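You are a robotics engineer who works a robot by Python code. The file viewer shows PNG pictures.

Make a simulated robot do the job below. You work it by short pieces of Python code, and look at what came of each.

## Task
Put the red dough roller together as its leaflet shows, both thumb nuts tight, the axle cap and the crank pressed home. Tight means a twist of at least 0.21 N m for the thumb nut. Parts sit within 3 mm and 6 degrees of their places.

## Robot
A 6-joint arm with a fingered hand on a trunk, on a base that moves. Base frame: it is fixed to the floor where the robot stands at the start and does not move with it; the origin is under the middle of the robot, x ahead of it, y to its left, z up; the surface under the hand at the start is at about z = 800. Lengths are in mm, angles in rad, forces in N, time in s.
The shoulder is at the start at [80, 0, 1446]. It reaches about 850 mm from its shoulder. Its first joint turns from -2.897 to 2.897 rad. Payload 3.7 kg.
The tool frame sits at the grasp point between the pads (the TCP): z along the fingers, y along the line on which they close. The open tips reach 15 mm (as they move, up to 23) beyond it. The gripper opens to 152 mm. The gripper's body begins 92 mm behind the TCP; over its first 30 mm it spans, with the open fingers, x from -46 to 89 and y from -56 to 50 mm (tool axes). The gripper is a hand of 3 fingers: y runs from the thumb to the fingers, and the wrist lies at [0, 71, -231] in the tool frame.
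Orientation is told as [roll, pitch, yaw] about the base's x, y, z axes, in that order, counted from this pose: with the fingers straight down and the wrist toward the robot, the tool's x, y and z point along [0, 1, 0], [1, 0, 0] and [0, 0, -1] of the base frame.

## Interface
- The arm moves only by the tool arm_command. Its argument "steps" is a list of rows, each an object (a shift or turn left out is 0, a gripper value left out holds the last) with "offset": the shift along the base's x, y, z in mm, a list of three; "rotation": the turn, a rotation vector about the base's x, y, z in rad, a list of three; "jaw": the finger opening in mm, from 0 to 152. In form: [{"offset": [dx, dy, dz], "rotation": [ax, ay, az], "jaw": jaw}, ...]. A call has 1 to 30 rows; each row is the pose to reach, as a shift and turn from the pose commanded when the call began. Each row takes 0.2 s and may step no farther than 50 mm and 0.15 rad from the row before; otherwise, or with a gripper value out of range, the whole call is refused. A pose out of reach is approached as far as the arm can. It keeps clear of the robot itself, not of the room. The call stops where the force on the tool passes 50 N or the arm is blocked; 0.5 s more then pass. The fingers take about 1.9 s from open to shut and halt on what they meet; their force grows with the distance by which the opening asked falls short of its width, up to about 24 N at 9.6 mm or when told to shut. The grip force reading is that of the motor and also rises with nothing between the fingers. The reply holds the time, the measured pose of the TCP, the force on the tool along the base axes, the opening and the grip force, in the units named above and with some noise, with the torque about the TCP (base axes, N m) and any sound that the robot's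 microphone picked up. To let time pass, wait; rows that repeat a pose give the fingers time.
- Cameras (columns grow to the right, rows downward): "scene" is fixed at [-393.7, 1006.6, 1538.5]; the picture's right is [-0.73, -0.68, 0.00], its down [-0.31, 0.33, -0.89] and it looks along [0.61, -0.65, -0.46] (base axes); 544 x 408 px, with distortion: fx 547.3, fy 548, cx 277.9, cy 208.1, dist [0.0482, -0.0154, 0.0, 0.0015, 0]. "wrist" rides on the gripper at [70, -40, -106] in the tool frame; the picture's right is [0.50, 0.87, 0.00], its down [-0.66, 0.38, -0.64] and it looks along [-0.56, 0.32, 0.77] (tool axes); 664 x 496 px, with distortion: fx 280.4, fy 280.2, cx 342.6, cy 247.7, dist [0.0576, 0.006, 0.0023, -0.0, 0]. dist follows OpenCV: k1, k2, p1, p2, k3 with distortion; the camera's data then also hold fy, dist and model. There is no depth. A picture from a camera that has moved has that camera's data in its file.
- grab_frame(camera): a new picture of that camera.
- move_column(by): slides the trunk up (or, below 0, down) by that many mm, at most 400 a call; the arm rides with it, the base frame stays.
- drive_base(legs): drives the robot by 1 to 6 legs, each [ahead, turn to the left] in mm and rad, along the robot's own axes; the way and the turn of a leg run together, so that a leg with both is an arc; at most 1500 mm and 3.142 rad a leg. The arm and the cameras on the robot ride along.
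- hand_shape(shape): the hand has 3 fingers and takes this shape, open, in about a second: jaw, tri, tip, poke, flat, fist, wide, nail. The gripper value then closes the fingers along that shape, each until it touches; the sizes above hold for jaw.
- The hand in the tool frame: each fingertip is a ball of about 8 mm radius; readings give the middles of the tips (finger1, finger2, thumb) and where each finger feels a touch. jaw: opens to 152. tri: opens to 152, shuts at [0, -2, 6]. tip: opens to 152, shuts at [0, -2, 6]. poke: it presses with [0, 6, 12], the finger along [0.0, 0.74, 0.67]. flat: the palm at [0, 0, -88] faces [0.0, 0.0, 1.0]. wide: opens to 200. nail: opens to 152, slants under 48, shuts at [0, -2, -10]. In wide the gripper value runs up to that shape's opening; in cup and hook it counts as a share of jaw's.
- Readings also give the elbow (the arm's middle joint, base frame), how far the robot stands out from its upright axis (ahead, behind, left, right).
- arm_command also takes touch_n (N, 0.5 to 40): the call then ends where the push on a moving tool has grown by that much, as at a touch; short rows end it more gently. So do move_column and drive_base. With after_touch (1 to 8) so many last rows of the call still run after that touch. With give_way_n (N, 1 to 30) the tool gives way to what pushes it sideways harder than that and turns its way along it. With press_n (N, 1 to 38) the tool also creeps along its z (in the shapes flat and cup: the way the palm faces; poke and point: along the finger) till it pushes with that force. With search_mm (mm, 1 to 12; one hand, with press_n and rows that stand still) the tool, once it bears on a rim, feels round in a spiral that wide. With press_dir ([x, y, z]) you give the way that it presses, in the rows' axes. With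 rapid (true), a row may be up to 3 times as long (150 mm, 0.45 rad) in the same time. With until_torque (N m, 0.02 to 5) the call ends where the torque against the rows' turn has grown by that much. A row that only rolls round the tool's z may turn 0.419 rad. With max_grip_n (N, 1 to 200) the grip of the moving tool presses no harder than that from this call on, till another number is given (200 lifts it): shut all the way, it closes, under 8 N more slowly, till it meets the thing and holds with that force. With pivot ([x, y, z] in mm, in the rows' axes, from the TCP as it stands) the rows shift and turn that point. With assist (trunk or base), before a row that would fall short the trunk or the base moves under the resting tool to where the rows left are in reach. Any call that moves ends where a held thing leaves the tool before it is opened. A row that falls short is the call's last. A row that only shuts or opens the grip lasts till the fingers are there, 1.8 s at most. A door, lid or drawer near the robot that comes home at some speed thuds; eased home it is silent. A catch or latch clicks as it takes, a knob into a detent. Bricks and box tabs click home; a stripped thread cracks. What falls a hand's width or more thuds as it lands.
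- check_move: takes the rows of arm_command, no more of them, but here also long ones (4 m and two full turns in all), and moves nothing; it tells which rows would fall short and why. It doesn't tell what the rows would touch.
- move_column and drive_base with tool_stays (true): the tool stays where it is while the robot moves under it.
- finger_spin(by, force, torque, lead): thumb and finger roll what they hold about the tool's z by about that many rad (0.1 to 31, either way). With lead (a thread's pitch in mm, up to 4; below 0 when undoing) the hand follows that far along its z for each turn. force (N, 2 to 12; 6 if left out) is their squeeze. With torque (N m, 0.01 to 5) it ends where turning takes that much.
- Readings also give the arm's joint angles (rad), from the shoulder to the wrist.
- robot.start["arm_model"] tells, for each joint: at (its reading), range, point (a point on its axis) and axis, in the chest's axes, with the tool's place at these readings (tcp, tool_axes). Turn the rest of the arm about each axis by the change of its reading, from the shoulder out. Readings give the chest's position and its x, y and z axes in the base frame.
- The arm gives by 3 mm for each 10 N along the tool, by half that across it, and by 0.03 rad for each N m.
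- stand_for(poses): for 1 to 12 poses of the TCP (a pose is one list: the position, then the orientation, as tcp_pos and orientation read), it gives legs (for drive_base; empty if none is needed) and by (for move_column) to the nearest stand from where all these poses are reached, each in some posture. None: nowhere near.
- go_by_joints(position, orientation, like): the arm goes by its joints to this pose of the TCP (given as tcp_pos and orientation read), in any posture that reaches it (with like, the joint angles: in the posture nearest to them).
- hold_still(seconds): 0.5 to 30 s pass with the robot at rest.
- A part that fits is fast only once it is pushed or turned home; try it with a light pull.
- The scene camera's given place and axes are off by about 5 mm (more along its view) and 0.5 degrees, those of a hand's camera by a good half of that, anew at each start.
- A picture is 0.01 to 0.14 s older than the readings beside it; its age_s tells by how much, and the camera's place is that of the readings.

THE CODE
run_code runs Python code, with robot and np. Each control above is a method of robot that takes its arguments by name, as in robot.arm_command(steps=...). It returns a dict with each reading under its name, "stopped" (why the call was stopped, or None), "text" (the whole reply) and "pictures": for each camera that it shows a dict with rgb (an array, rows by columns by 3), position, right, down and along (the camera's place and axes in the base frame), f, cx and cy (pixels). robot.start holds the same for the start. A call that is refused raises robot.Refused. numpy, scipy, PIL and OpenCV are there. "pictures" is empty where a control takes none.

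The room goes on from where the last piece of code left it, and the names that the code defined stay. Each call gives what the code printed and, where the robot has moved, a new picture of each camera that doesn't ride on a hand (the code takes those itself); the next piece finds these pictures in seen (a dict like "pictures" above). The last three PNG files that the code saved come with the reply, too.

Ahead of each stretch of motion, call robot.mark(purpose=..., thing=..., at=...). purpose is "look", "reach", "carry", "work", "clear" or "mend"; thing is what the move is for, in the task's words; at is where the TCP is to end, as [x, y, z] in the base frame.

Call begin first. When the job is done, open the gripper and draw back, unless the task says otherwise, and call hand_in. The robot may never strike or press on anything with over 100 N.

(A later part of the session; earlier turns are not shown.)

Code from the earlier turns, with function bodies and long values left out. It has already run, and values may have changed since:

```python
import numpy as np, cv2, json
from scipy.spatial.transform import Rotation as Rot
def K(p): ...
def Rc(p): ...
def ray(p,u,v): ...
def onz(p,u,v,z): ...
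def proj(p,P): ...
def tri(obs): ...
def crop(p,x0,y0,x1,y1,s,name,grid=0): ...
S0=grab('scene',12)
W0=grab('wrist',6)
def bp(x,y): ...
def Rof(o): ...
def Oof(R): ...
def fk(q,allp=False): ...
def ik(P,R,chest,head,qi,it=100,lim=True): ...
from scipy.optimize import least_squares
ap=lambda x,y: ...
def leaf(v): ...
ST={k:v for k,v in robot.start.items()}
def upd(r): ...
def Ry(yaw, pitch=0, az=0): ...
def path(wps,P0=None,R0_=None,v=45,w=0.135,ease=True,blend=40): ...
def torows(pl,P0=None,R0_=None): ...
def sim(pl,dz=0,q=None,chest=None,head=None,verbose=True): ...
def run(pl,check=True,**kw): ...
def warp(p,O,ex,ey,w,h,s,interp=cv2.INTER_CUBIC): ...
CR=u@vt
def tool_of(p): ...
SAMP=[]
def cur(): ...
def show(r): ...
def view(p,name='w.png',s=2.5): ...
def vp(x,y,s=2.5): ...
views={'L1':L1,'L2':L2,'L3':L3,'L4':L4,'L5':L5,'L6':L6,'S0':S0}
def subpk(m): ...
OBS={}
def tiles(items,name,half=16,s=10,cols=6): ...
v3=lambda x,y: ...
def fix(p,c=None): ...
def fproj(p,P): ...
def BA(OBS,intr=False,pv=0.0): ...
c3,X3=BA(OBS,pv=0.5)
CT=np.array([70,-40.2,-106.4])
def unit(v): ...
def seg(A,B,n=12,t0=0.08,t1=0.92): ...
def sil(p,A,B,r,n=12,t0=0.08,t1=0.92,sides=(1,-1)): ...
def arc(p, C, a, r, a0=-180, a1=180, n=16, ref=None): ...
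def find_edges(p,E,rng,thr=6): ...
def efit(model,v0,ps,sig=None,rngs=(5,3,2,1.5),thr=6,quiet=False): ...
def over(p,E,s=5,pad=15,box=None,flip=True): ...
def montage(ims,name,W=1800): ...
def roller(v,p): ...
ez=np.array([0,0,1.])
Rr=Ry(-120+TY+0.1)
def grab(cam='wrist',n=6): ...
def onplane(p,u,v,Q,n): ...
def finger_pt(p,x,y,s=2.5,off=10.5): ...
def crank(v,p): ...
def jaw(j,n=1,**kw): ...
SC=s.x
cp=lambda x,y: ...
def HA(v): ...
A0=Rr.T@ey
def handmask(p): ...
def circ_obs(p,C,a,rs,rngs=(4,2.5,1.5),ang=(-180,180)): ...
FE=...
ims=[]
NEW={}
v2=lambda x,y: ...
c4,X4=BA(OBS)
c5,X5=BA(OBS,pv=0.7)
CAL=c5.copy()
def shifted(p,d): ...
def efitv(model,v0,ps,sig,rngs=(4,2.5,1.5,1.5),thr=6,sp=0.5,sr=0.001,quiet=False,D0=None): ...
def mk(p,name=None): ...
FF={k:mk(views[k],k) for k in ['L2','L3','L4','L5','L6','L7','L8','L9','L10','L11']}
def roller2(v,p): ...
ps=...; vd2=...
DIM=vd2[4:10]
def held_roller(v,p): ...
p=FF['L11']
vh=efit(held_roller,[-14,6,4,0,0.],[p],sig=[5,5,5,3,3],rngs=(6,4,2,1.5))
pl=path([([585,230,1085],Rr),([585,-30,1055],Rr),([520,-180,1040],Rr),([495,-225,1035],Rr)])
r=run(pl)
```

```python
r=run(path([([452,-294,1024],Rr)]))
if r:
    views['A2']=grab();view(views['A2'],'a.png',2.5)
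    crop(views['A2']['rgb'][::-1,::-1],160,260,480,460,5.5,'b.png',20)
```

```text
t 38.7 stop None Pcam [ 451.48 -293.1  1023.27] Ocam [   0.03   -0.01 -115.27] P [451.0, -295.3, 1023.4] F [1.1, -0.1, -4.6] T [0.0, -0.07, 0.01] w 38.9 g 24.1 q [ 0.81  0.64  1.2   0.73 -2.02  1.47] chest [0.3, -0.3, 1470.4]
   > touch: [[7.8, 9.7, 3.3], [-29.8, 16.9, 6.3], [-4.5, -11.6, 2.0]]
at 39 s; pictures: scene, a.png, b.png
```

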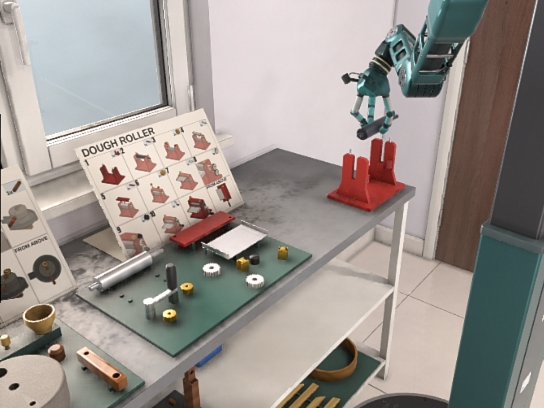

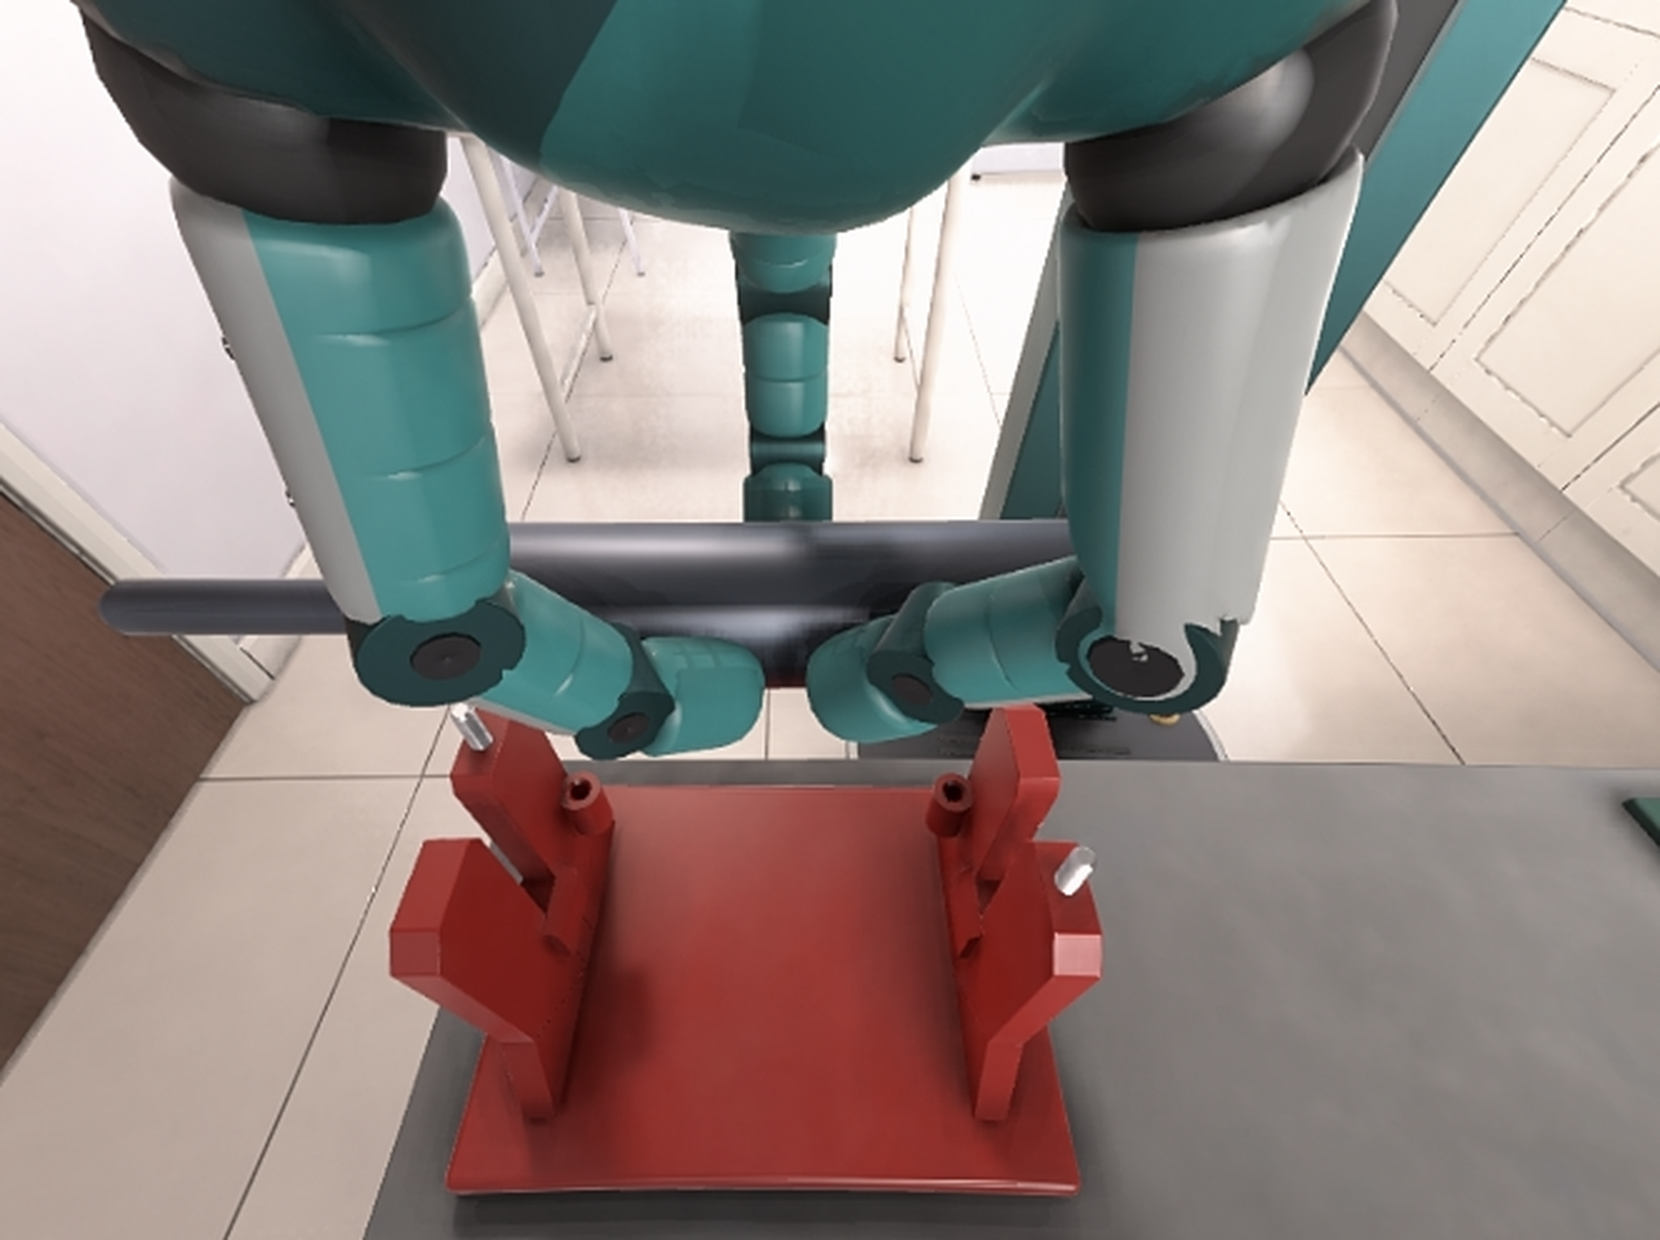

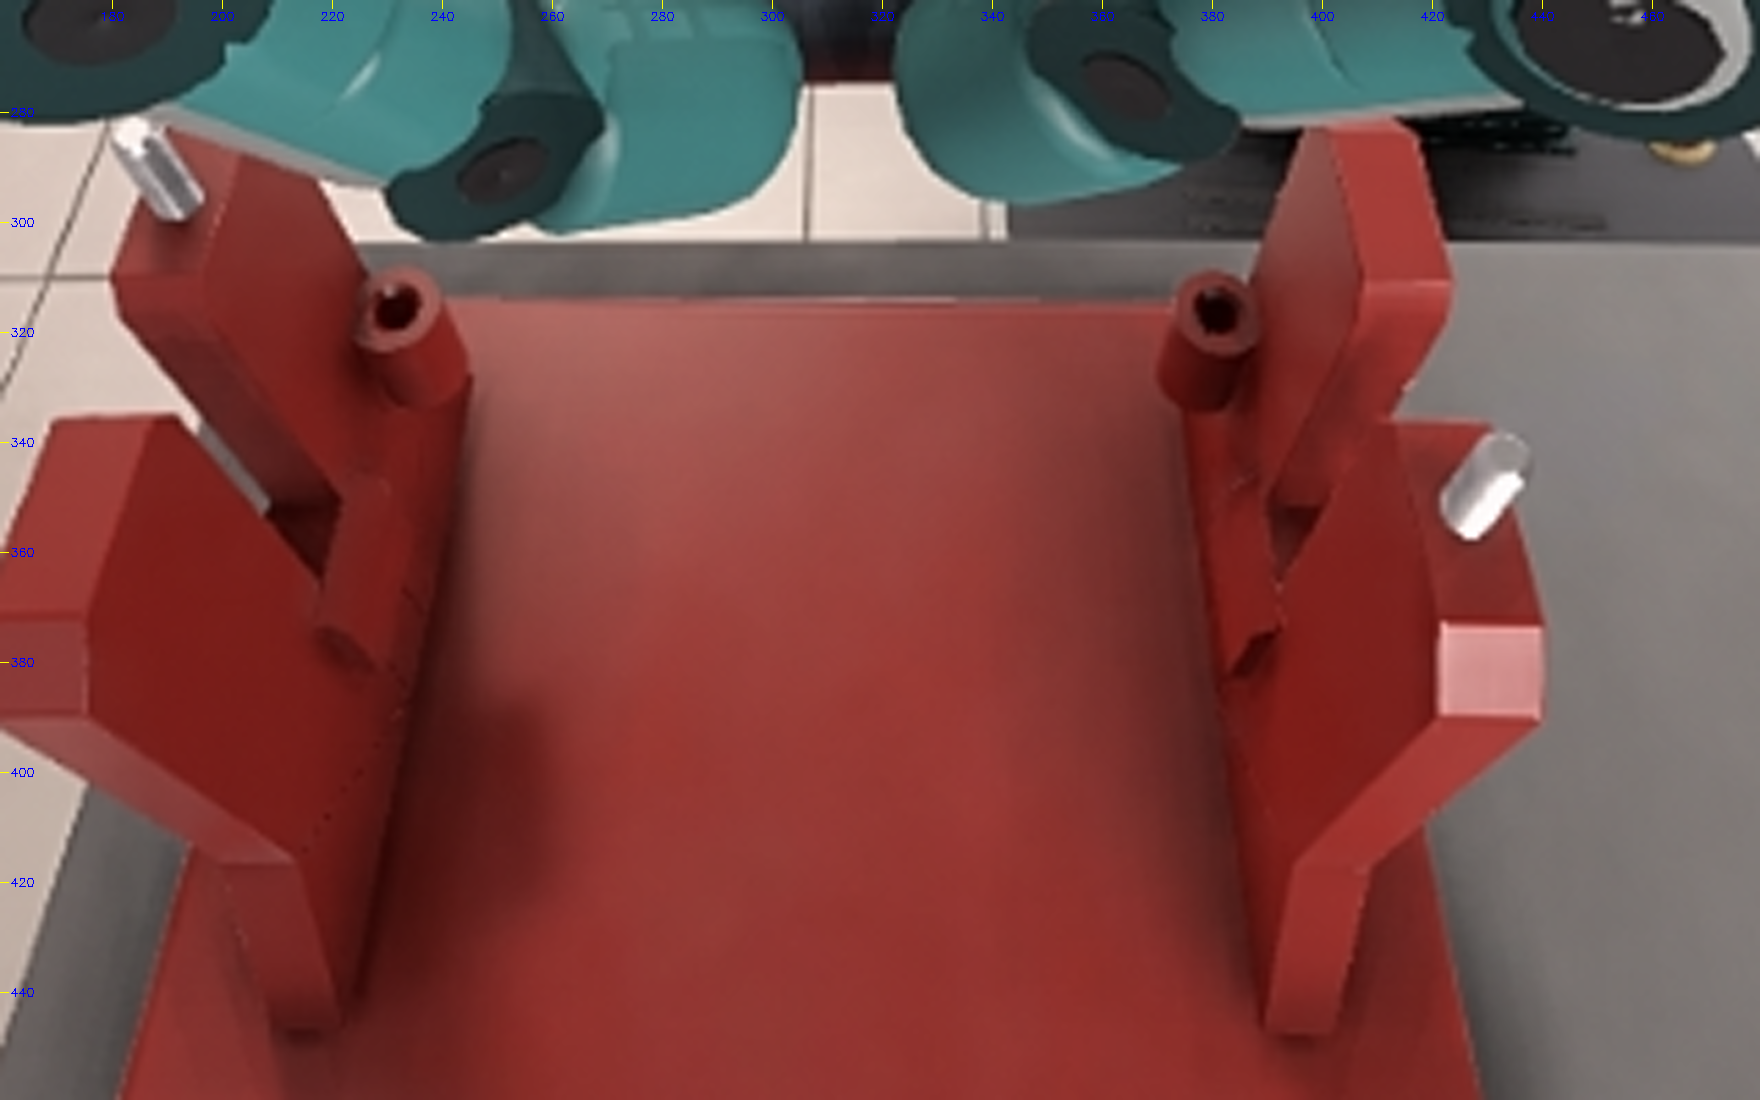

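```python
for k in('A1','A2'): FF[k]=mk(views[k],k)
FN='x y yaw wi wo zt ut ue zc us usc zsc zsb zk uf zb bu bw su sw sz ku kw kz'.split()
f0=dict(x=441,y=-295,yaw=4.3,wi=75,wo=87,zt=957,ut=29,ue=36,zc=949,us=6.5,usc=9,zsc=953,zsb=895,zk=860,uf=55,zb=812,bu=75,bw=112,su=20,sw=81,sz=975,ku=-28,kw=68,kz=900)
def Fw(f,L):
    a=np.radians(f['yaw']);L=np.atleast_2d(np.array(L,float))
    return np.c_[f['x']+L[:,0]*np.cos(a)-L[:,1]*np.sin(a),f['y']+L[:,0]*np.sin(a)+L[:,1]*np.cos(a),L[:,2]]
def Fl(f,P):
    a=np.radians(f['yaw']);P=np.atleast_2d(np.array(P,float));dx=P[:,0]-f['x'];dy=P[:,1]-f['y']
    return np.c_[dx*np.cos(a)+dy*np.sin(a),-dx*np.sin(a)+dy*np.cos(a),P[:,2]]
b2=lambda x,y:(663-(160+x/5.5-.5),495-(260+y/5.5-.5))
PA2={'usc,-wi,zt':(150,416),'usc,-wo,zt':(52,419),'ut,-wi,zt':(86,613),'ue,-wi,zc':(88,716),'ue,-wi,zk':(293,862),'ue,-wo,zk':(220,862),'uf,-wi,zb':(343,1030),'uf,-wo,zb':(276,1032),'us,-wi,zsc':(178,413),'-usc,-wi,zt':(201,277),'-usc,-wo,zt':(111,276),'-us,-wi,zsc':(207,311),'-us,-wo,zsc':(120,313),'-us,-wi,zsb':(341,505),'-us,-wo,zsb':(270,510),'-su,-sw,zt':(181,205),'-su,-sw,sz':(133,137),'ku,-kw,kz':(398,310),
'ut,wi,zt':(1440,622),'ut,wo,zt':(1542,625),'ue,wi,zc':(1438,712),'ue,wo,zc':(1541,716),'ue,wi,zk':(1296,864),'ue,wo,zk':(1368,866),'uf,wi,zb':(1264,1033),'uf,wo,zb':(1331,1033),'usc,wi,zt':(1396,422),'-usc,wi,zt':(1363,282),'-usc,wo,zt':(1452,280),'-us,wi,zsc':(1358,315),'-us,wi,zsb':(1268,506),'su,sw,zt':(1468,518),'su,sw,sz':(1506,457),'ku,kw,kz':(1215,312)}
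PA2={k:b2(*v) for k,v in PA2.items()};PA2['bu,-bw,zb']=vp(447,1186);PA2['bu,bw,zb']=vp(1080,1186)
PA1={k:vp(*v) for k,v in {'usc,-wo,zt':(297,716),'usc,-wi,zt':(334,715),'ut,-wo,zt':(262,779),'ut,-wi,zt':(302,778),'ue,-wo,zc':(264,813),'ue,-wi,zc':(305,814),'ue,-wo,zk':(388,906),'ue,-wi,zk':(414,906),'uf,-wo,zb':(419,982),'uf,-wi,zb':(444,982),'bu,-bw,zb':(346,1028),'bu,bw,zb':(887,1022),'ut,wi,zt':(805,776),'ut,wo,zt':(841,775),'ue,wi,zc':(805,807),'ue,wo,zc':(841,807),'ue,wi,zk':(805,902),'ue,wo,zk':(833,902),'uf,wi,zb':(805,974),'uf,wo,zb':(830,974),'ku,kw,kz':(787,699)}.items()}
def rs(x):
    f=dict(zip(FN,x));d=x[len(FN):].reshape(-1,3);r=[]
    for (p,O),dd in zip([(FF['A1'],PA1),(FF['A2'],PA2)],d):
        r.append((fproj(shifted(p,dd),Fw(f,[eval(k,{},f) for k in O]))-np.array(list(O.values()))).ravel()/0.4)
    return np.r_[np.concatenate(r),d.ravel()/0.5]
s=least_squares(rs,np.r_[[f0[k] for k in FN],np.zeros(6)],loss='soft_l1');f1=dict(zip(FN,s.x));print({k:round(v,1) for k,v in f1.items()},s.x[-6:],np.median(np.abs(s.fun))*.4)
from matplotlib.path import Path
```

```text
{'x': np.float64(449.5), 'y': np.float64(-304.0), 'yaw': np.float64(4.1), 'wi': np.float64(75.8), 'wo': np.float64(87.0), 'zt': np.float64(949.8), 'ut': np.float64(32.1), 'ue': np.float64(39.8), 'zc': np.float64(942.0), 'us': np.float64(6.8), 'usc': np.float64(9.5), 'zsc': np.float64(945.0), 'zsb': np.float64(877.4), 'zk': np.float64(859.4), 'uf': np.float64(56.0), 'zb': np.float64(815.8), 'bu': np.float64(73.0), 'bw': np.float64(108.8), 'su': np.float64(20.3), 'sw': np.float64(81.6), 'sz': np.float64(966.4), 'ku': np.float64(-32.7), 'kw': np.float64(68.6), 'kz': np.float64(894.1)} [ 0.32 -0.13 -0.4  -0.32  0.13  0.4 ] 0.22409323496003708
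Traceback (most recent call last):
  File "code31", line 22, in <module>
    from matplotlib.path import Path
ModuleNotFoundError: No module named 'matplotlib'
at 39 s; pictures: none, as the robot has not moved
```

```python
def inside(f,L,m=0.35):
    u,w,z=np.abs(L[...,0]),np.abs(L[...,1]),L[...,2]
    hw=np.where(z>f['zc'],f['ue']+(f['ut']-f['ue'])*(z-f['zc'])/(f['zt']-f['zc']),np.where(z>f['zk'],f['ue'],f['ue']+(f['uf']-f['ue'])*(f['zk']-z)/(f['zk']-f['zb'])))
    sl=np.where(z>f['zsc'],f['us']+(f['usc']-f['us'])*(z-f['zsc'])/(f['zt']-f['zsc']),f['us'])
    ch=(w>f['wi']+m)&(w<f['wo']-m)&(z<f['zt']-m)&(z>f['zb']-1)&(u<hw-m)&~((z>f['zsb']-m)&(u<sl+m))
    base=(u<f['bu']-m)&(w<f['bw']-m)&(z<f['zb']-m)
    sock=(np.hypot(L[...,0]-f['ku'],w-f['kw'])<6.5)&(z<f['kz']-m)&(z>f['kz']-24)
    stud=(np.hypot(L[...,0]*np.sign(L[...,1])-f['su'],w-f['sw'])<2.2)&(z<f['sz']-m)&(z>f['zt'])
    wedge=(u<12)&(w>69)&(w<f['wi']+1)&(z<f['zsb'])&(z>f['zsb']-16)
    out=ch|base|sock|stud|wedge
    for fn in EXTRA: out=out|fn(L)
    return out
EXTRA=[]
def frame_local(f,camL):
    g=f;E=[]
    prof=[(g['us'],g['zsb']),(g['us'],g['zsc']),(g['usc'],g['zt']),(g['ut'],g['zt']),(g['ue'],g['zc']),(g['ue'],g['zk']),(g['uf'],g['zb'])];ns=[9,1,4,2,9,5]
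    for sw in(1,-1):
        for su in(1,-1):
            for w in(g['wi'],g['wo']):
                for i,n in enumerate(ns):
                    E.append(seg((su*prof[i][0],sw*w,prof[i][1]),(su*prof[i+1][0],sw*w,prof[i+1][1]),n,*((0.15,0.85) if n>1 else (.5,.5))))
            for u,z in prof[:6]: E.append(seg((su*u,sw*g['wi'],z),(su*u,sw*g['wo'],z),3,0.25,0.75))
        pl={'position':camL};S=np.array([sw*g['su'],sw*g['sw'],0])
        E.append(sil(pl,S+ez*g['zt'],S+ez*g['sz'],g.get('sr',2.9),5,0.15,0.8))
        E.append(arc(pl,np.array([g['ku'],sw*g['kw'],g['kz']]),ez,g.get('kr',6.8),n=12));E.append(arc(pl,np.array([g['ku'],sw*g['kw'],g['kz']]),ez,g.get('kh',3.5),n=10))
    return np.vstack(E)
def visible(f,E,camL):
    d=camL-E[:,:3];d/=np.linalg.norm(d,axis=1)[:,None];t=np.arange(1.5,220,1.0)
    return ~inside(f,E[:,None,:3]+t[None,:,None]*d[:,None,:]).any(1)
def toW(f,E):
    a=np.radians(f['yaw']);return np.c_[Fw(f,E[:,:3]),E[:,3]*np.cos(a)-E[:,4]*np.sin(a),E[:,3]*np.sin(a)+E[:,4]*np.cos(a),E[:,5]]
def setvis(p,f):
    c=Fl(f,p['position'])[0];E=frame_local(f,c);vis=visible(f,E,c)
    W=toW(f,E);uv=fproj(p,W[:,:3]);H,Wd=p['rgb'].shape[:2]
    vis&=(uv[:,0]>4)&(uv[:,0]<Wd-5)&(uv[:,1]>4)&(uv[:,1]<H-5)&(((W[:,:3]-p['position'])@p['along'])>30)
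    if p.get('mask') is not None: vis&=p['mask'][np.clip(uv[:,1].astype(int),0,H-1),np.clip(uv[:,0].astype(int),0,Wd-1)]==0
    # keep points with red close by
    im=p['rgb'].astype(int);red=cv2.dilate(((im[...,0]>1.35*im[...,1]+8)&(im[...,0]>1.35*im[...,2])).astype(np.uint8),np.ones((9,9),np.uint8))
    vis&=red[np.clip(uv[:,1].astype(int),0,H-1),np.clip(uv[:,0].astype(int),0,Wd-1)]>0
    p['vis']=vis
FN2=[k for k in FN if k not in('bu','bw')]+['sr','kr','kh']
def fmodel(v,p):
    f=dict(f1);f.update(zip(FN2,v));return toW(f,frame_local(f,Fl(f,p['position'])[0])[p['vis']])
f1.update(sr=2.9,kr=6.8,kh=3.5)
FF['W0']=mk(W0,'W0');FF['S0']=fix(S0,SC)
ps=[FF[k] for k in('A1','A2','W0')]
for p in ps+[FF['S0']]: setvis(p,f1)
v=np.array([f1[k] for k in FN2])
montage([over(p,fmodel(v,p),s=3) for p in ps]+[over(FF['S0'],fmodel(v,FF['S0']),s=7)],'a.png')
```

```text
at 39 s; pictures: a.png
```

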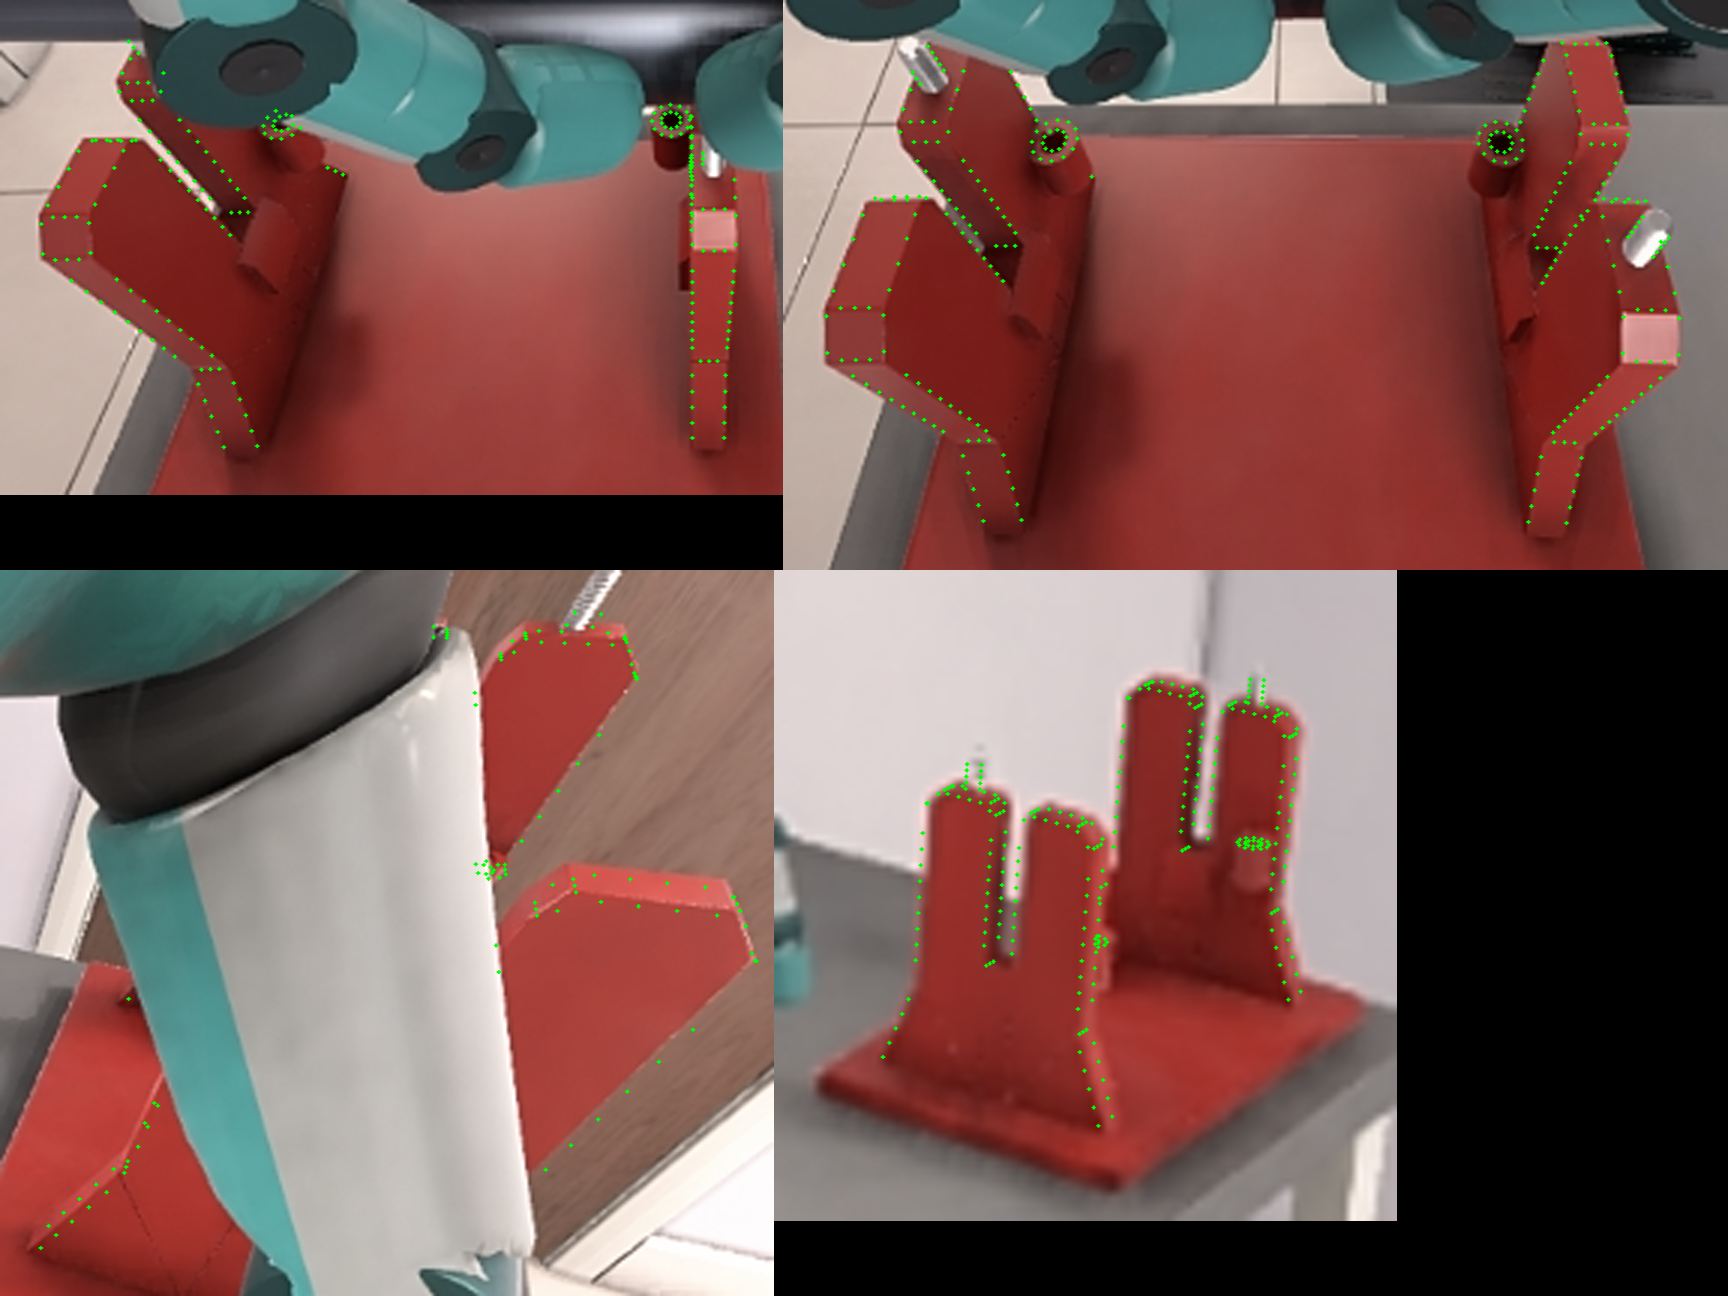

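```python
sg=np.array([5,5,1]+[3]*(len(FN2)-6)+[.5,1,1.]);sg[FN2.index('sz')]=0.01;sg[FN2.index('zb')]=.5
v,pv_=efitv(fmodel,v,ps,sg,rngs=(3,2.5,2,1.5),thr=4,quiet=False)
f1.update(zip(FN2,v));print({k:round(float(x),1) for k,x in f1.items()})
montage([over(p,fmodel(v,p),s=3) for p in pv_],'a.png')
p=dict(FF['A2']);p['mask']=None
vh=efit(held_roller,vh,[p],sig=[5,5,5,3,3],rngs=(2,1.5))
def tool_true(p):
    # tool pose that goes with a corrected view
    R=Rc(p).T@Rot.from_rotvec(CAL[3:6]).as_matrix().T@CR
    Rraw=CR@R.T
    return p['position']-Rraw.T@CAL[:3]-R@CT,R
print(tool_true(FF['A2'])[0],FF['A2']['tool'][0])
P,R=tool_true(pv_[1]);C=P+R@vh[:3];a=R@HA(vh)
print(Fl(f1,[C,C+a*81,C-a*81]))
```

```text
fit [ 450.56 -303.79    4.1    75.03   86.71  950.91   32.35   39.79  943.      6.76    9.48  946.35  879.33  860.82   56.66  815.79   19.85   80.85  966.43
  -32.89   68.65  894.18    2.92    7.19    3.65] 
  sd [0.36 0.42 0.04 0.16 0.19 0.42 0.09 0.09 0.44 0.04 0.06 0.45 0.62 0.63 0.28 0.5  0.08 0.18 0.01 0.16 0.17 0.56 0.04 0.07 0.07] n 573 med px 0.18 inl 0.90 
  views [[0.2, -0.3, -0.7], [0.1, -0.0, 0.1], [-0.3, 0.3, 0.3]]
{'x': 450.6, 'y': -303.8, 'yaw': 4.1, 'wi': 75.0, 'wo': 86.7, 'zt': 950.9, 'ut': 32.4, 'ue': 39.8, 'zc': 943.0, 'us': 6.8, 'usc': 9.5, 'zsc': 946.4, 'zsb': 879.3, 'zk': 860.8, 'uf': 56.7, 'zb': 815.8, 'bu': 73.0, 'bw': 108.8, 'su': 19.9, 'sw': 80.9, 'sz': 966.4, 'ku': -32.9, 'kw': 68.7, 'kz': 894.2, 'sr': 2.9, 'kr': 7.2, 'kh': 3.7}
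fit [-14.56   9.14   5.44   0.25  -0.59] 
  sd [0.41 0.66 0.21 0.23 0.25] n 68 med px 0.07 inl 1.00
[ 451.48 -293.1  1023.27] [ 451.48 -293.1  1023.27]
[[ -15.35    9.88 1017.92]
 [ -15.68   90.88 1018.76]
 [ -15.01  -71.11 1017.08]]
at 39 s; pictures: a.png
```

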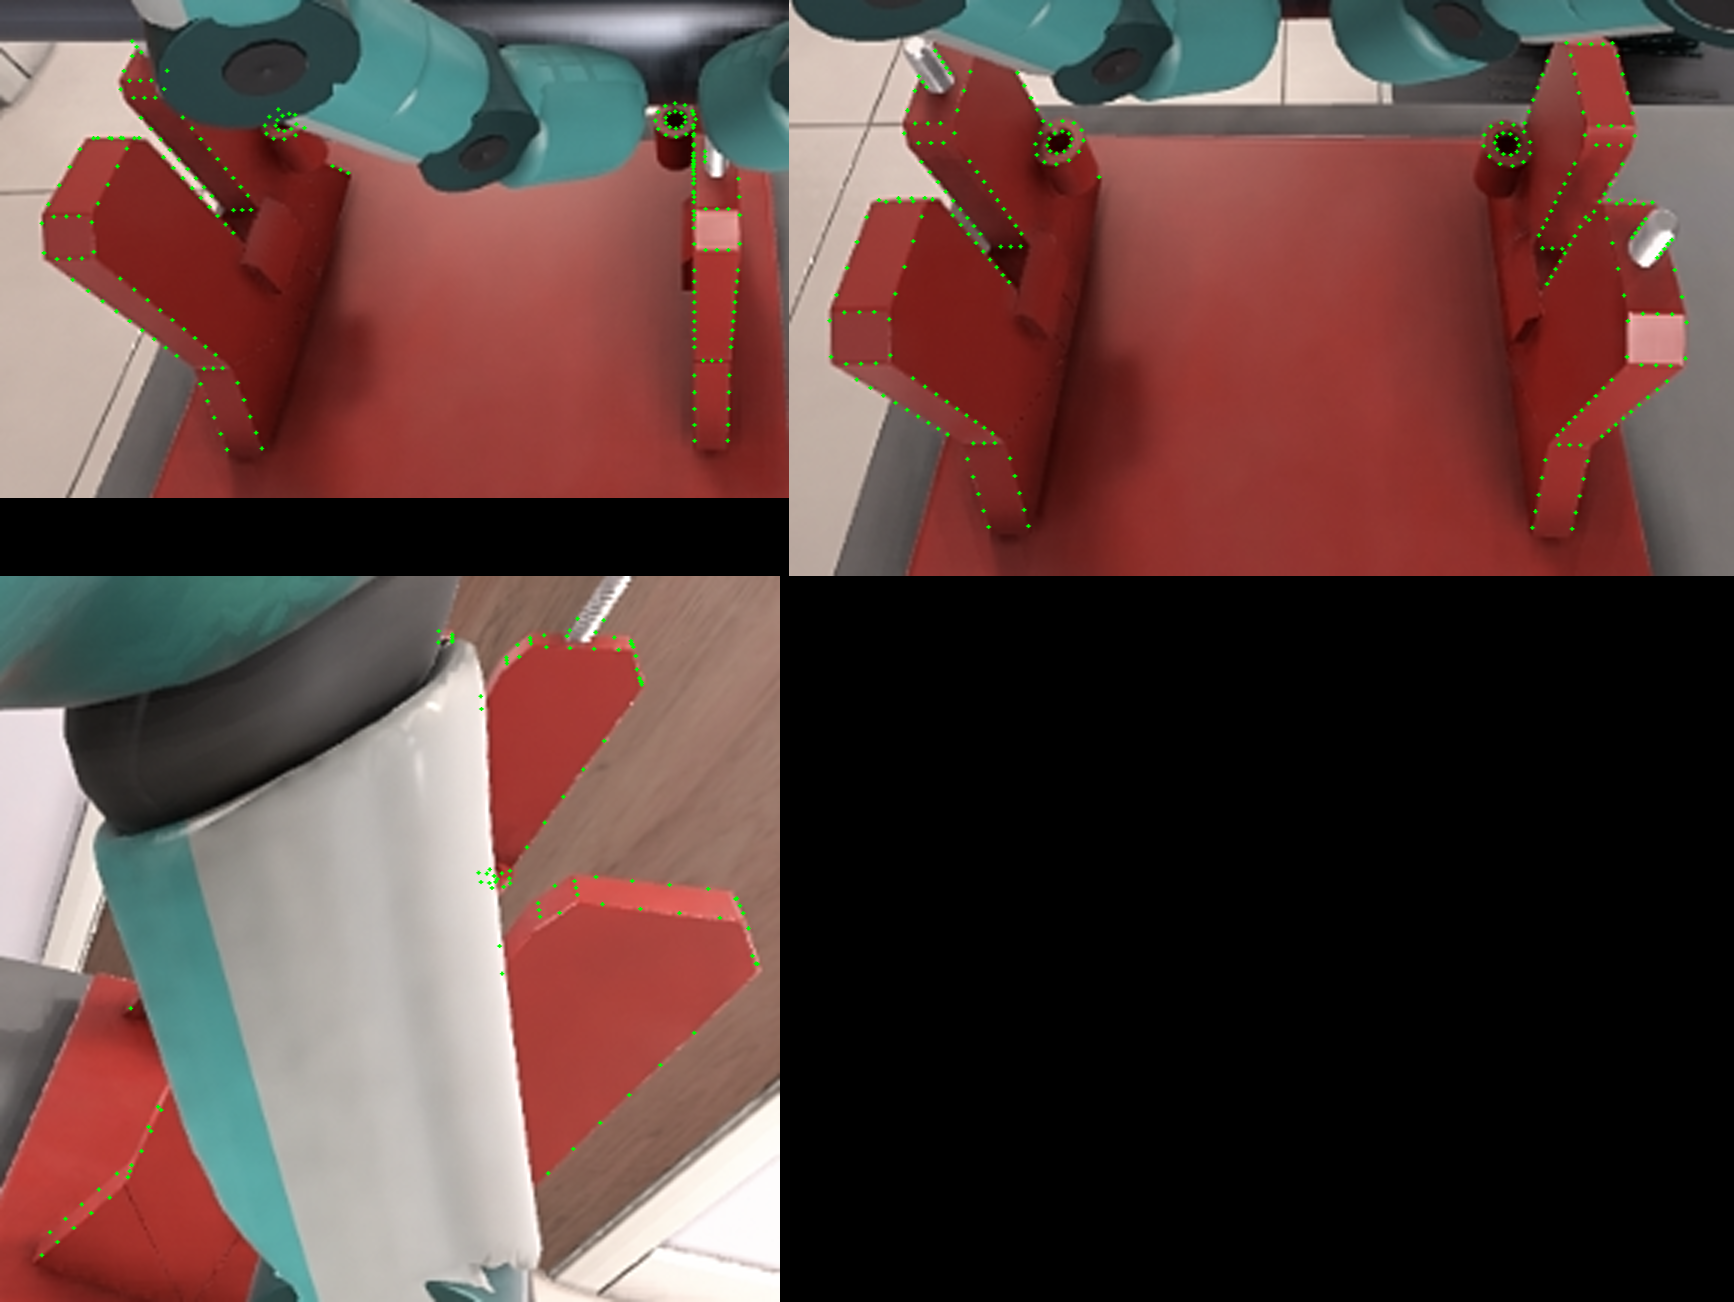

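```python
fa=np.radians(f1['yaw']);eu=np.array([np.cos(fa),np.sin(fa),0]);ew=np.array([-eu[1],eu[0],0])
def W3(u,w,z): return Fw(f1,[u,w,z])[0]
def loc(name,rngs=(4,2.5,1.5),sp=0.8,img=None,raw=None,moveframe=False):
    views[name]=raw if raw is not None else grab();p=mk(views[name],name);setvis(p,f1)
    v=np.array([f1[k] for k in FN2]);E=fmodel(v,p)
    _,pp=efitv(lambda x,q:E,[0],[p],[1],rngs=rngs,thr=4,sp=sp,sr=0.0012,quiet=True);q=pp[0];q['tool']=tool_true(q)
    uv,n,ok=find_edges(q,E,1.5,4);d=np.abs(((uv-fproj(q,E[:,:3]))*n).sum(1))[ok]
    print('loc',name,'shift',q['position']-p['position'],'n',ok.sum(),'med %.2f'%np.median(d),'tool in frame',Fl(f1,q['tool'][0])[0])
    FF[name]=q;q['E']=E
    if img: montage([over(q,E,s=3)],img)
    return q
def rel(dP,dR=None,n=None,**kw):
    # move by dP (and rotation vector dR) from the commanded pose
    dP=np.array(dP,float);dR=np.zeros(3) if dR is None else np.array(dR,float)
    n=n or max(int(np.ceil(max(np.linalg.norm(dP)/30,np.linalg.norm(dR)/0.1))),1)
    f=[(i+1)/n for i in range(n)]
    if n>2: f=[0.5*x+0.25*(1-np.cos(np.pi*x)) for x in f]
    rows=[{'offset':(dP*x).tolist(),'rotation':(dR*x).tolist()} for x in f]
    r=robot.arm_command(steps=rows,**kw);show(r);return r
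vh=np.array([-15.1,8.5,5.5,0,-0.2])
def align(a,b):
    c=np.cross(unit(a),unit(b));return c/max(np.linalg.norm(c),1e-9)*np.arcsin(min(np.linalg.norm(c),1))
P,R=tool_true(pv_[1]);C=P+R@vh[:3];a=R@HA(vh)
robot.mark(purpose='carry',thing='dark roller',at=(W3(17,0,890)).round().tolist())
r=rel(W3(0,0,966)-C,align(a,ew))
q=loc('A3',img='a.png');p=dict(q);p['mask']=None
vh2=efit(held_roller,vh,[p],sig=[.5,.5,.5,.3,.3],rngs=(2,1.5))
P,R=q['tool'];C=P+R@vh2[:3];a=R@HA(vh2);print(Fl(f1,[C,C+a*81,C-a*81]))
view(views['A3'],'b.png',2)
```

```text
t 39.6 stop None Pcam [ 467.86 -304.24  971.55] Ocam [  -0.08   -0.35 -115.81] P [466.8, -304.5, 971.8] F [0.3, -0.7, -4.6] T [0.01, -0.04, 0.03] w 39.0 g 23.3 q [ 0.8   0.71  0.88  0.66 -1.81  1.31] chest [1.9, -1.1, 1468.7]
   > touch: [[7.6, 8.9, 3.4], [-28.7, 17.3, 5.9], [-4.7, -11.6, 1.8]]
loc A3 shift [-0.72  0.5   0.26] n 132 med 0.21 tool in frame [ 16.32  -1.07 971.98]
fit [-15.04   8.49   5.5   -0.01  -0.22] 
  sd [0.21 0.34 0.17 0.12 0.13] n 68 med px 0.08 inl 0.97
[[ -0.99  -0.94 966.59]
 [ -0.94  80.06 966.55]
 [ -1.03 -81.94 966.63]]
at 40 s; pictures: scene, a.png, b.png
```

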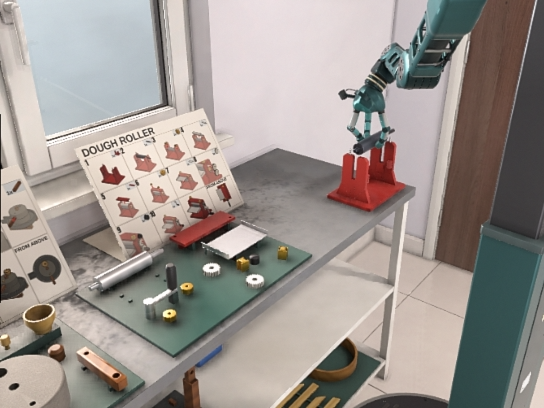

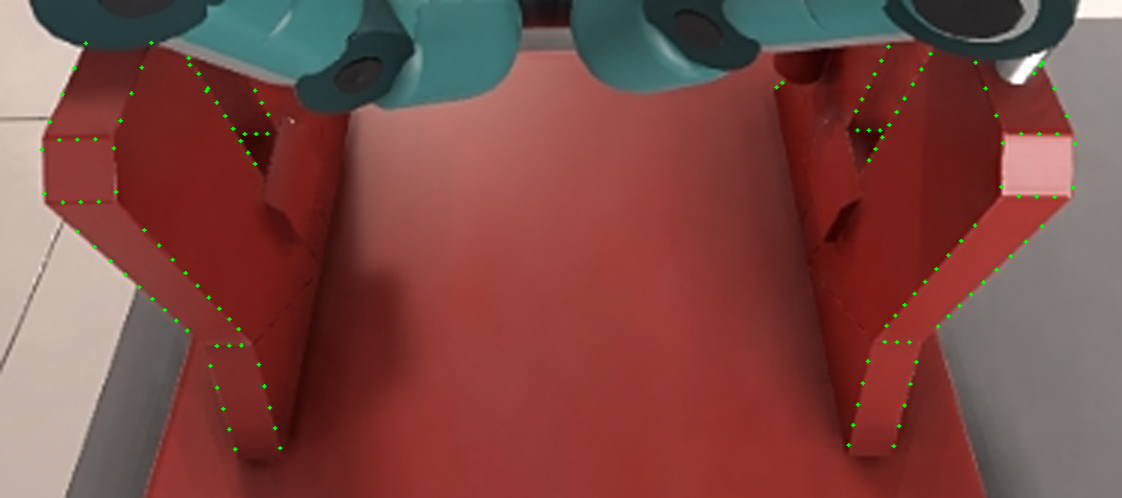

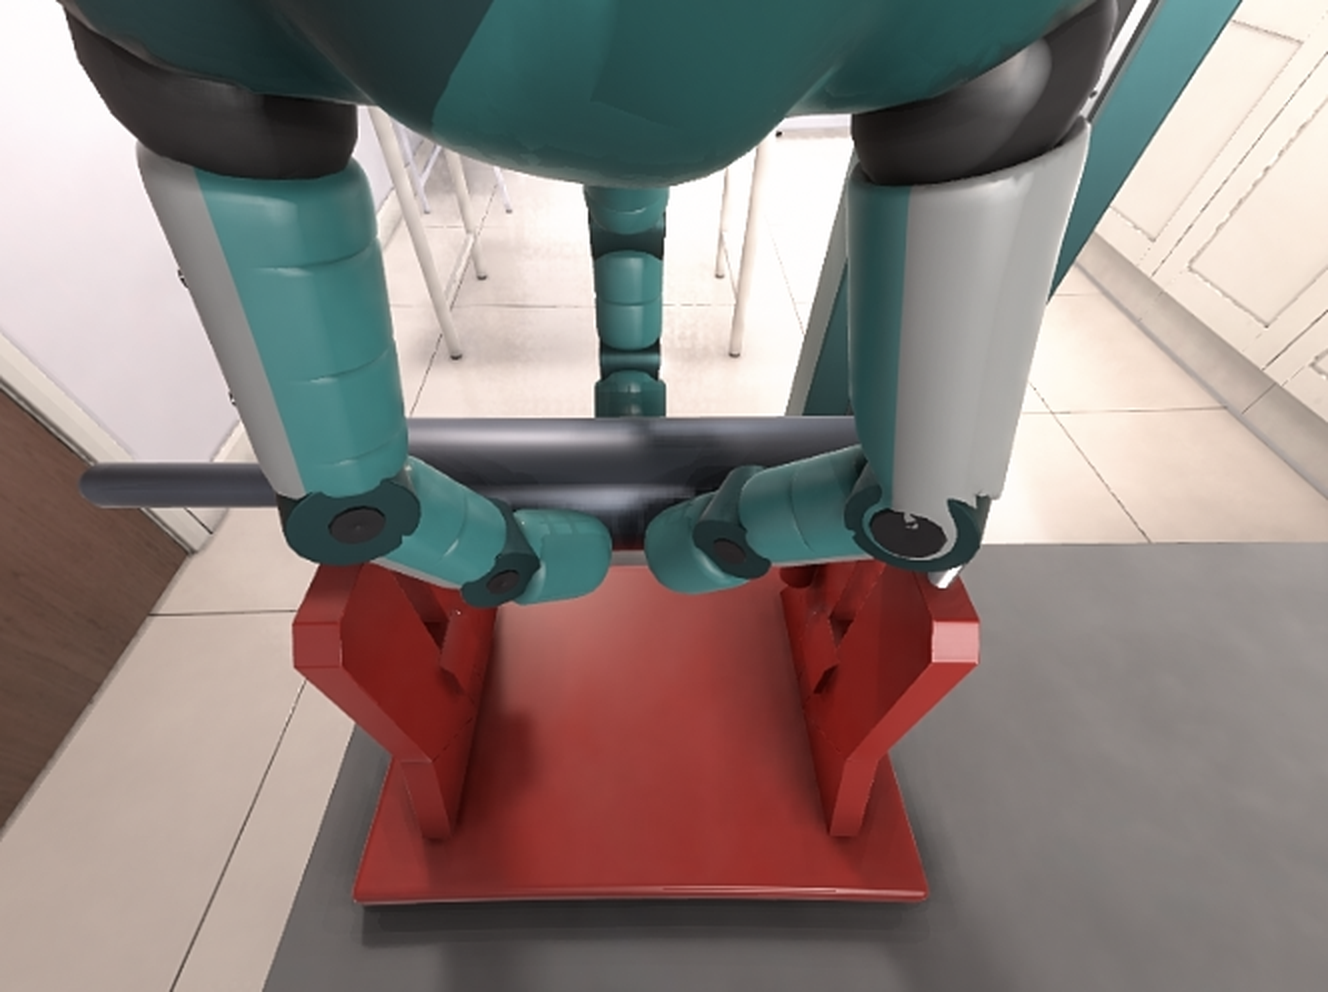

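```python
d=eu*0.6+ew*0.9
r=robot.arm_command(steps=[{'offset':(d+ez*z).tolist()} for z in(-4,-9,-14,-19,-24,-30)],touch_n=5);show(r)
if not r['stopped']:
    r=robot.move_column(by=-56,touch_n=5);show(r)
q=loc('A4');p=dict(q);p['mask']=None
vh2=efit(held_roller,vh,[p],sig=[.7,.7,.7,.5,.5],rngs=(3,2,1.5))
P,R=q['tool'];C=P+R@vh2[:3];a=R@HA(vh2);print(Fl(f1,[C,C+a*81,C-a*81]))
view(views['A4'],'b.png',2)
```

```text
t 41.4 stop None Pcam [ 466.04 -302.24  942.18] Ocam [  -0.04   -0.47 -115.82] P [465.5, -302.9, 942.0] F [-0.1, -0.7, -3.9] T [0.03, -0.06, 0.02] w 39.0 g 23.9 q [ 0.8   0.73  0.73  0.65 -1.7   1.23] chest [1.5, -0.8, 1468.7]
   > touch: [[8.6, 9.3, 4.3], [-28.8, 17.6, 5.9], [-4.9, -12.0, 1.0]]
t 45.2 stop the force on the tool changed by as much as was asked; the commanded pose is now the measured one Pcam [ 467.25 -303.98  892.47] Ocam [  -0.07   -0.26 -115.81] P [465.6, -305.1, 891.6] F [0.4, -1.3, -2.6] T [0.0, -0.01, 0.03] w 38.8 g 24.1 q [ 0.8   0.73  0.73  0.65 -1.7   1.23] chest [2.6, -1.1, 1418.3]
   > touch: [[7.4, 9.3, 4.0], [-29.0, 17.3, 6.1], [-4.4, -11.0, -0.4]]
   > stopped: the force on the tool changed by as much as was asked; the commanded pose is now the measured one
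loc A4 shift [-0.95  0.59 -0.36] n 109 med 0.29 tool in frame [ 15.47  -0.75 892.32]
fit [-14.86   8.38   4.94  -0.5   -1.06] 
  sd [0.33 0.53 0.19 0.2  0.19] n 43 med px 0.14 inl 0.91
[[ -1.62  -0.61 887.47]
 [ -2.16  80.38 888.58]
 [ -1.07 -81.6  886.35]]
at 45 s; pictures: scene, b.png
```

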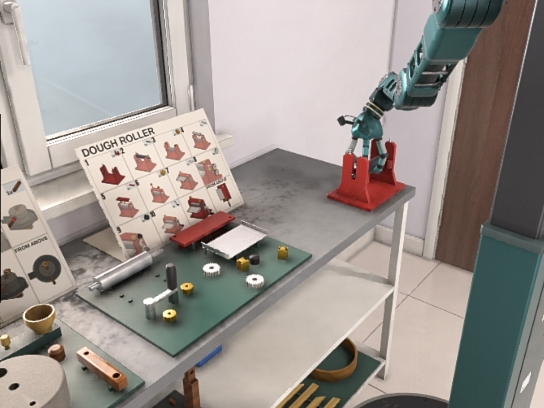

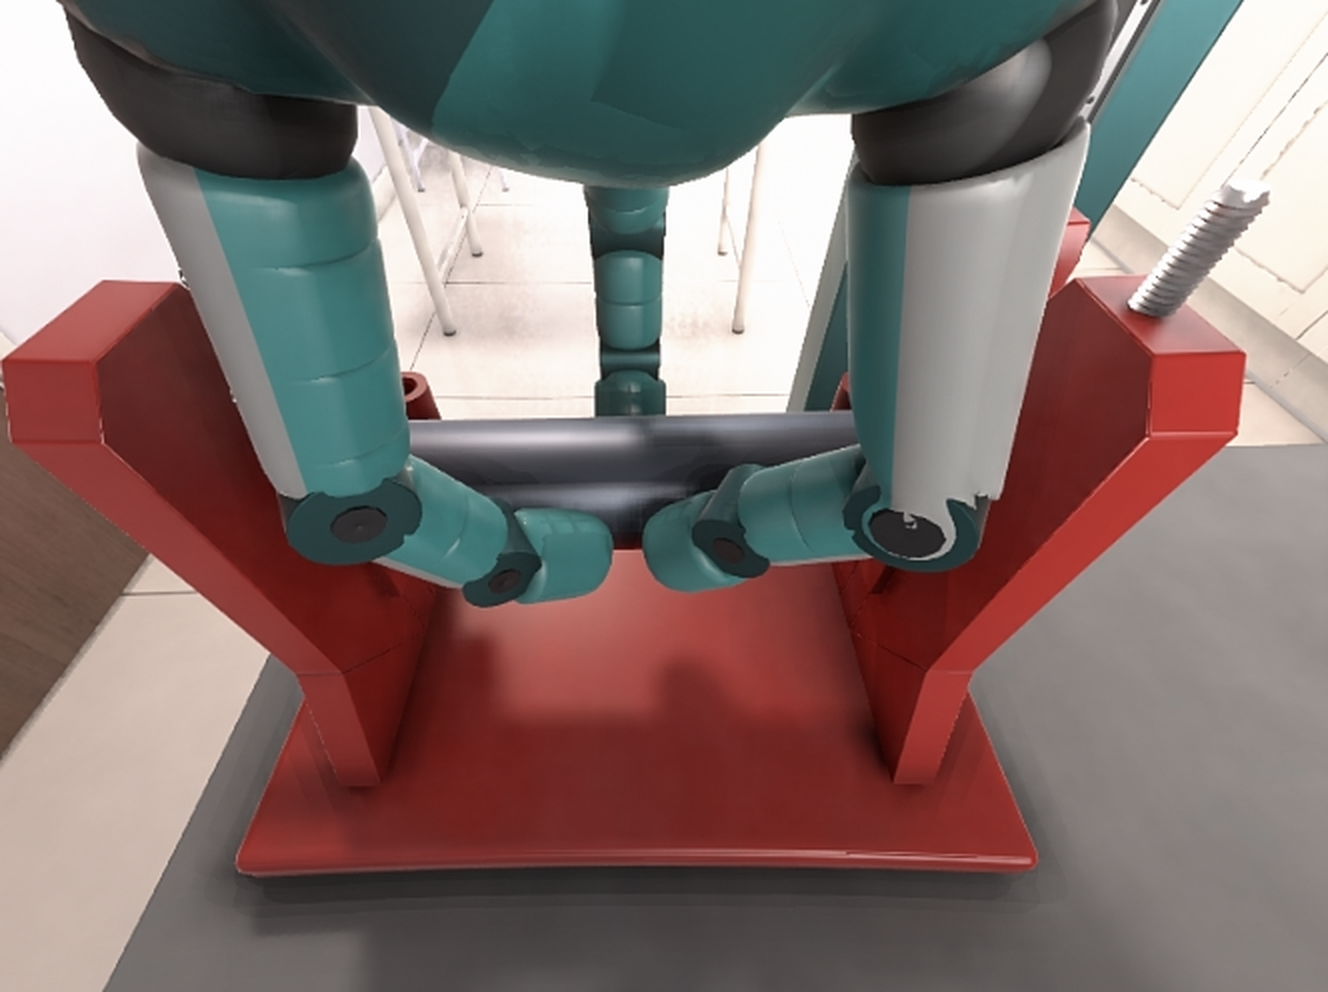

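```python
robot.mark(purpose='clear',thing='dark roller',at=(W3(15,0,1000)).round().tolist())
r=jaw(74)
show(robot.move_column(by=45))
r=rel(ez*65)
q=loc('A5')
def seated(v,p,dims=None):
    r,L,ra,ls,ll,re=DIM if dims is None else dims
    C=W3(v[0],v[1],v[2]);a=unit(ew+np.radians(v[3])*eu+np.radians(v[4])*ez);A=C+a*L/2;B=C-a*L/2
    return np.vstack([sil(p,A,B,r,24),arc(p,A,a,r,-70,70,12),arc(p,B,a,r,-70,70,12)])
vs=efit(seated,[0,0,885,0,0],[q],sig=[.7,3,3,.5,2],rngs=(3,2,1.5))
montage([over(q,seated(vs,q),s=5,pad=60)],'a.png');view(views['A5'],'b.png',2)
```

```text
t 47.0 stop None Pcam [ 466.41 -303.94  891.03] Ocam [  -0.     -0.33 -115.83] P [466.7, -303.4, 890.5] F [-0.7, 0.1, 1.2] T [0.03, 0.01, 0.01] w 74.0 g 0.0 q [ 0.8   0.74  0.7   0.65 -1.69  1.22] chest [-1.0, 0.9, 1419.4]
   > mean force: [-0.32, -0.78, -0.5]
tips [[39.4, 23.1, 6.3], [-40.0, 22.9, 5.6], [0.1, -45.5, 6.4]]
t 48.1 stop None Pcam [ 468.95 -303.94  937.49] Ocam [   0.01   -0.43 -115.88] P [467.7, -304.0, 937.0] F [0.1, -0.3, -0.2] T [0.0, 0.01, 0.01] w 74.0 g 0.0 q [ 0.8   0.74  0.71  0.65 -1.69  1.22] chest [0.5, 1.1, 1462.6]
t 49.1 stop None Pcam [ 465.87 -301.92 1001.12] Ocam [  -0.08   -0.45 -115.86] P [466.9, -304.3, 999.8] F [-0.6, 0.2, -0.7] T [0.0, 0.02, 0.03] w 74.0 g 0.1 q [ 0.8   0.7   1.03  0.69 -1.91  1.4 ] chest [0.3, 1.2, 1462.5]
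loc A5 shift [ 0.74 -0.16 -1.23] n 156 med 0.20 tool in frame [ 16.25   0.49 999.8 ]
fit [ -0.18   0.85 885.34  -0.3   -0.79] 
  sd [0.11 0.15 0.26 0.26 0.63] n 56 med px 0.13 inl 0.89
at 49 s; pictures: scene, a.png, b.png
```

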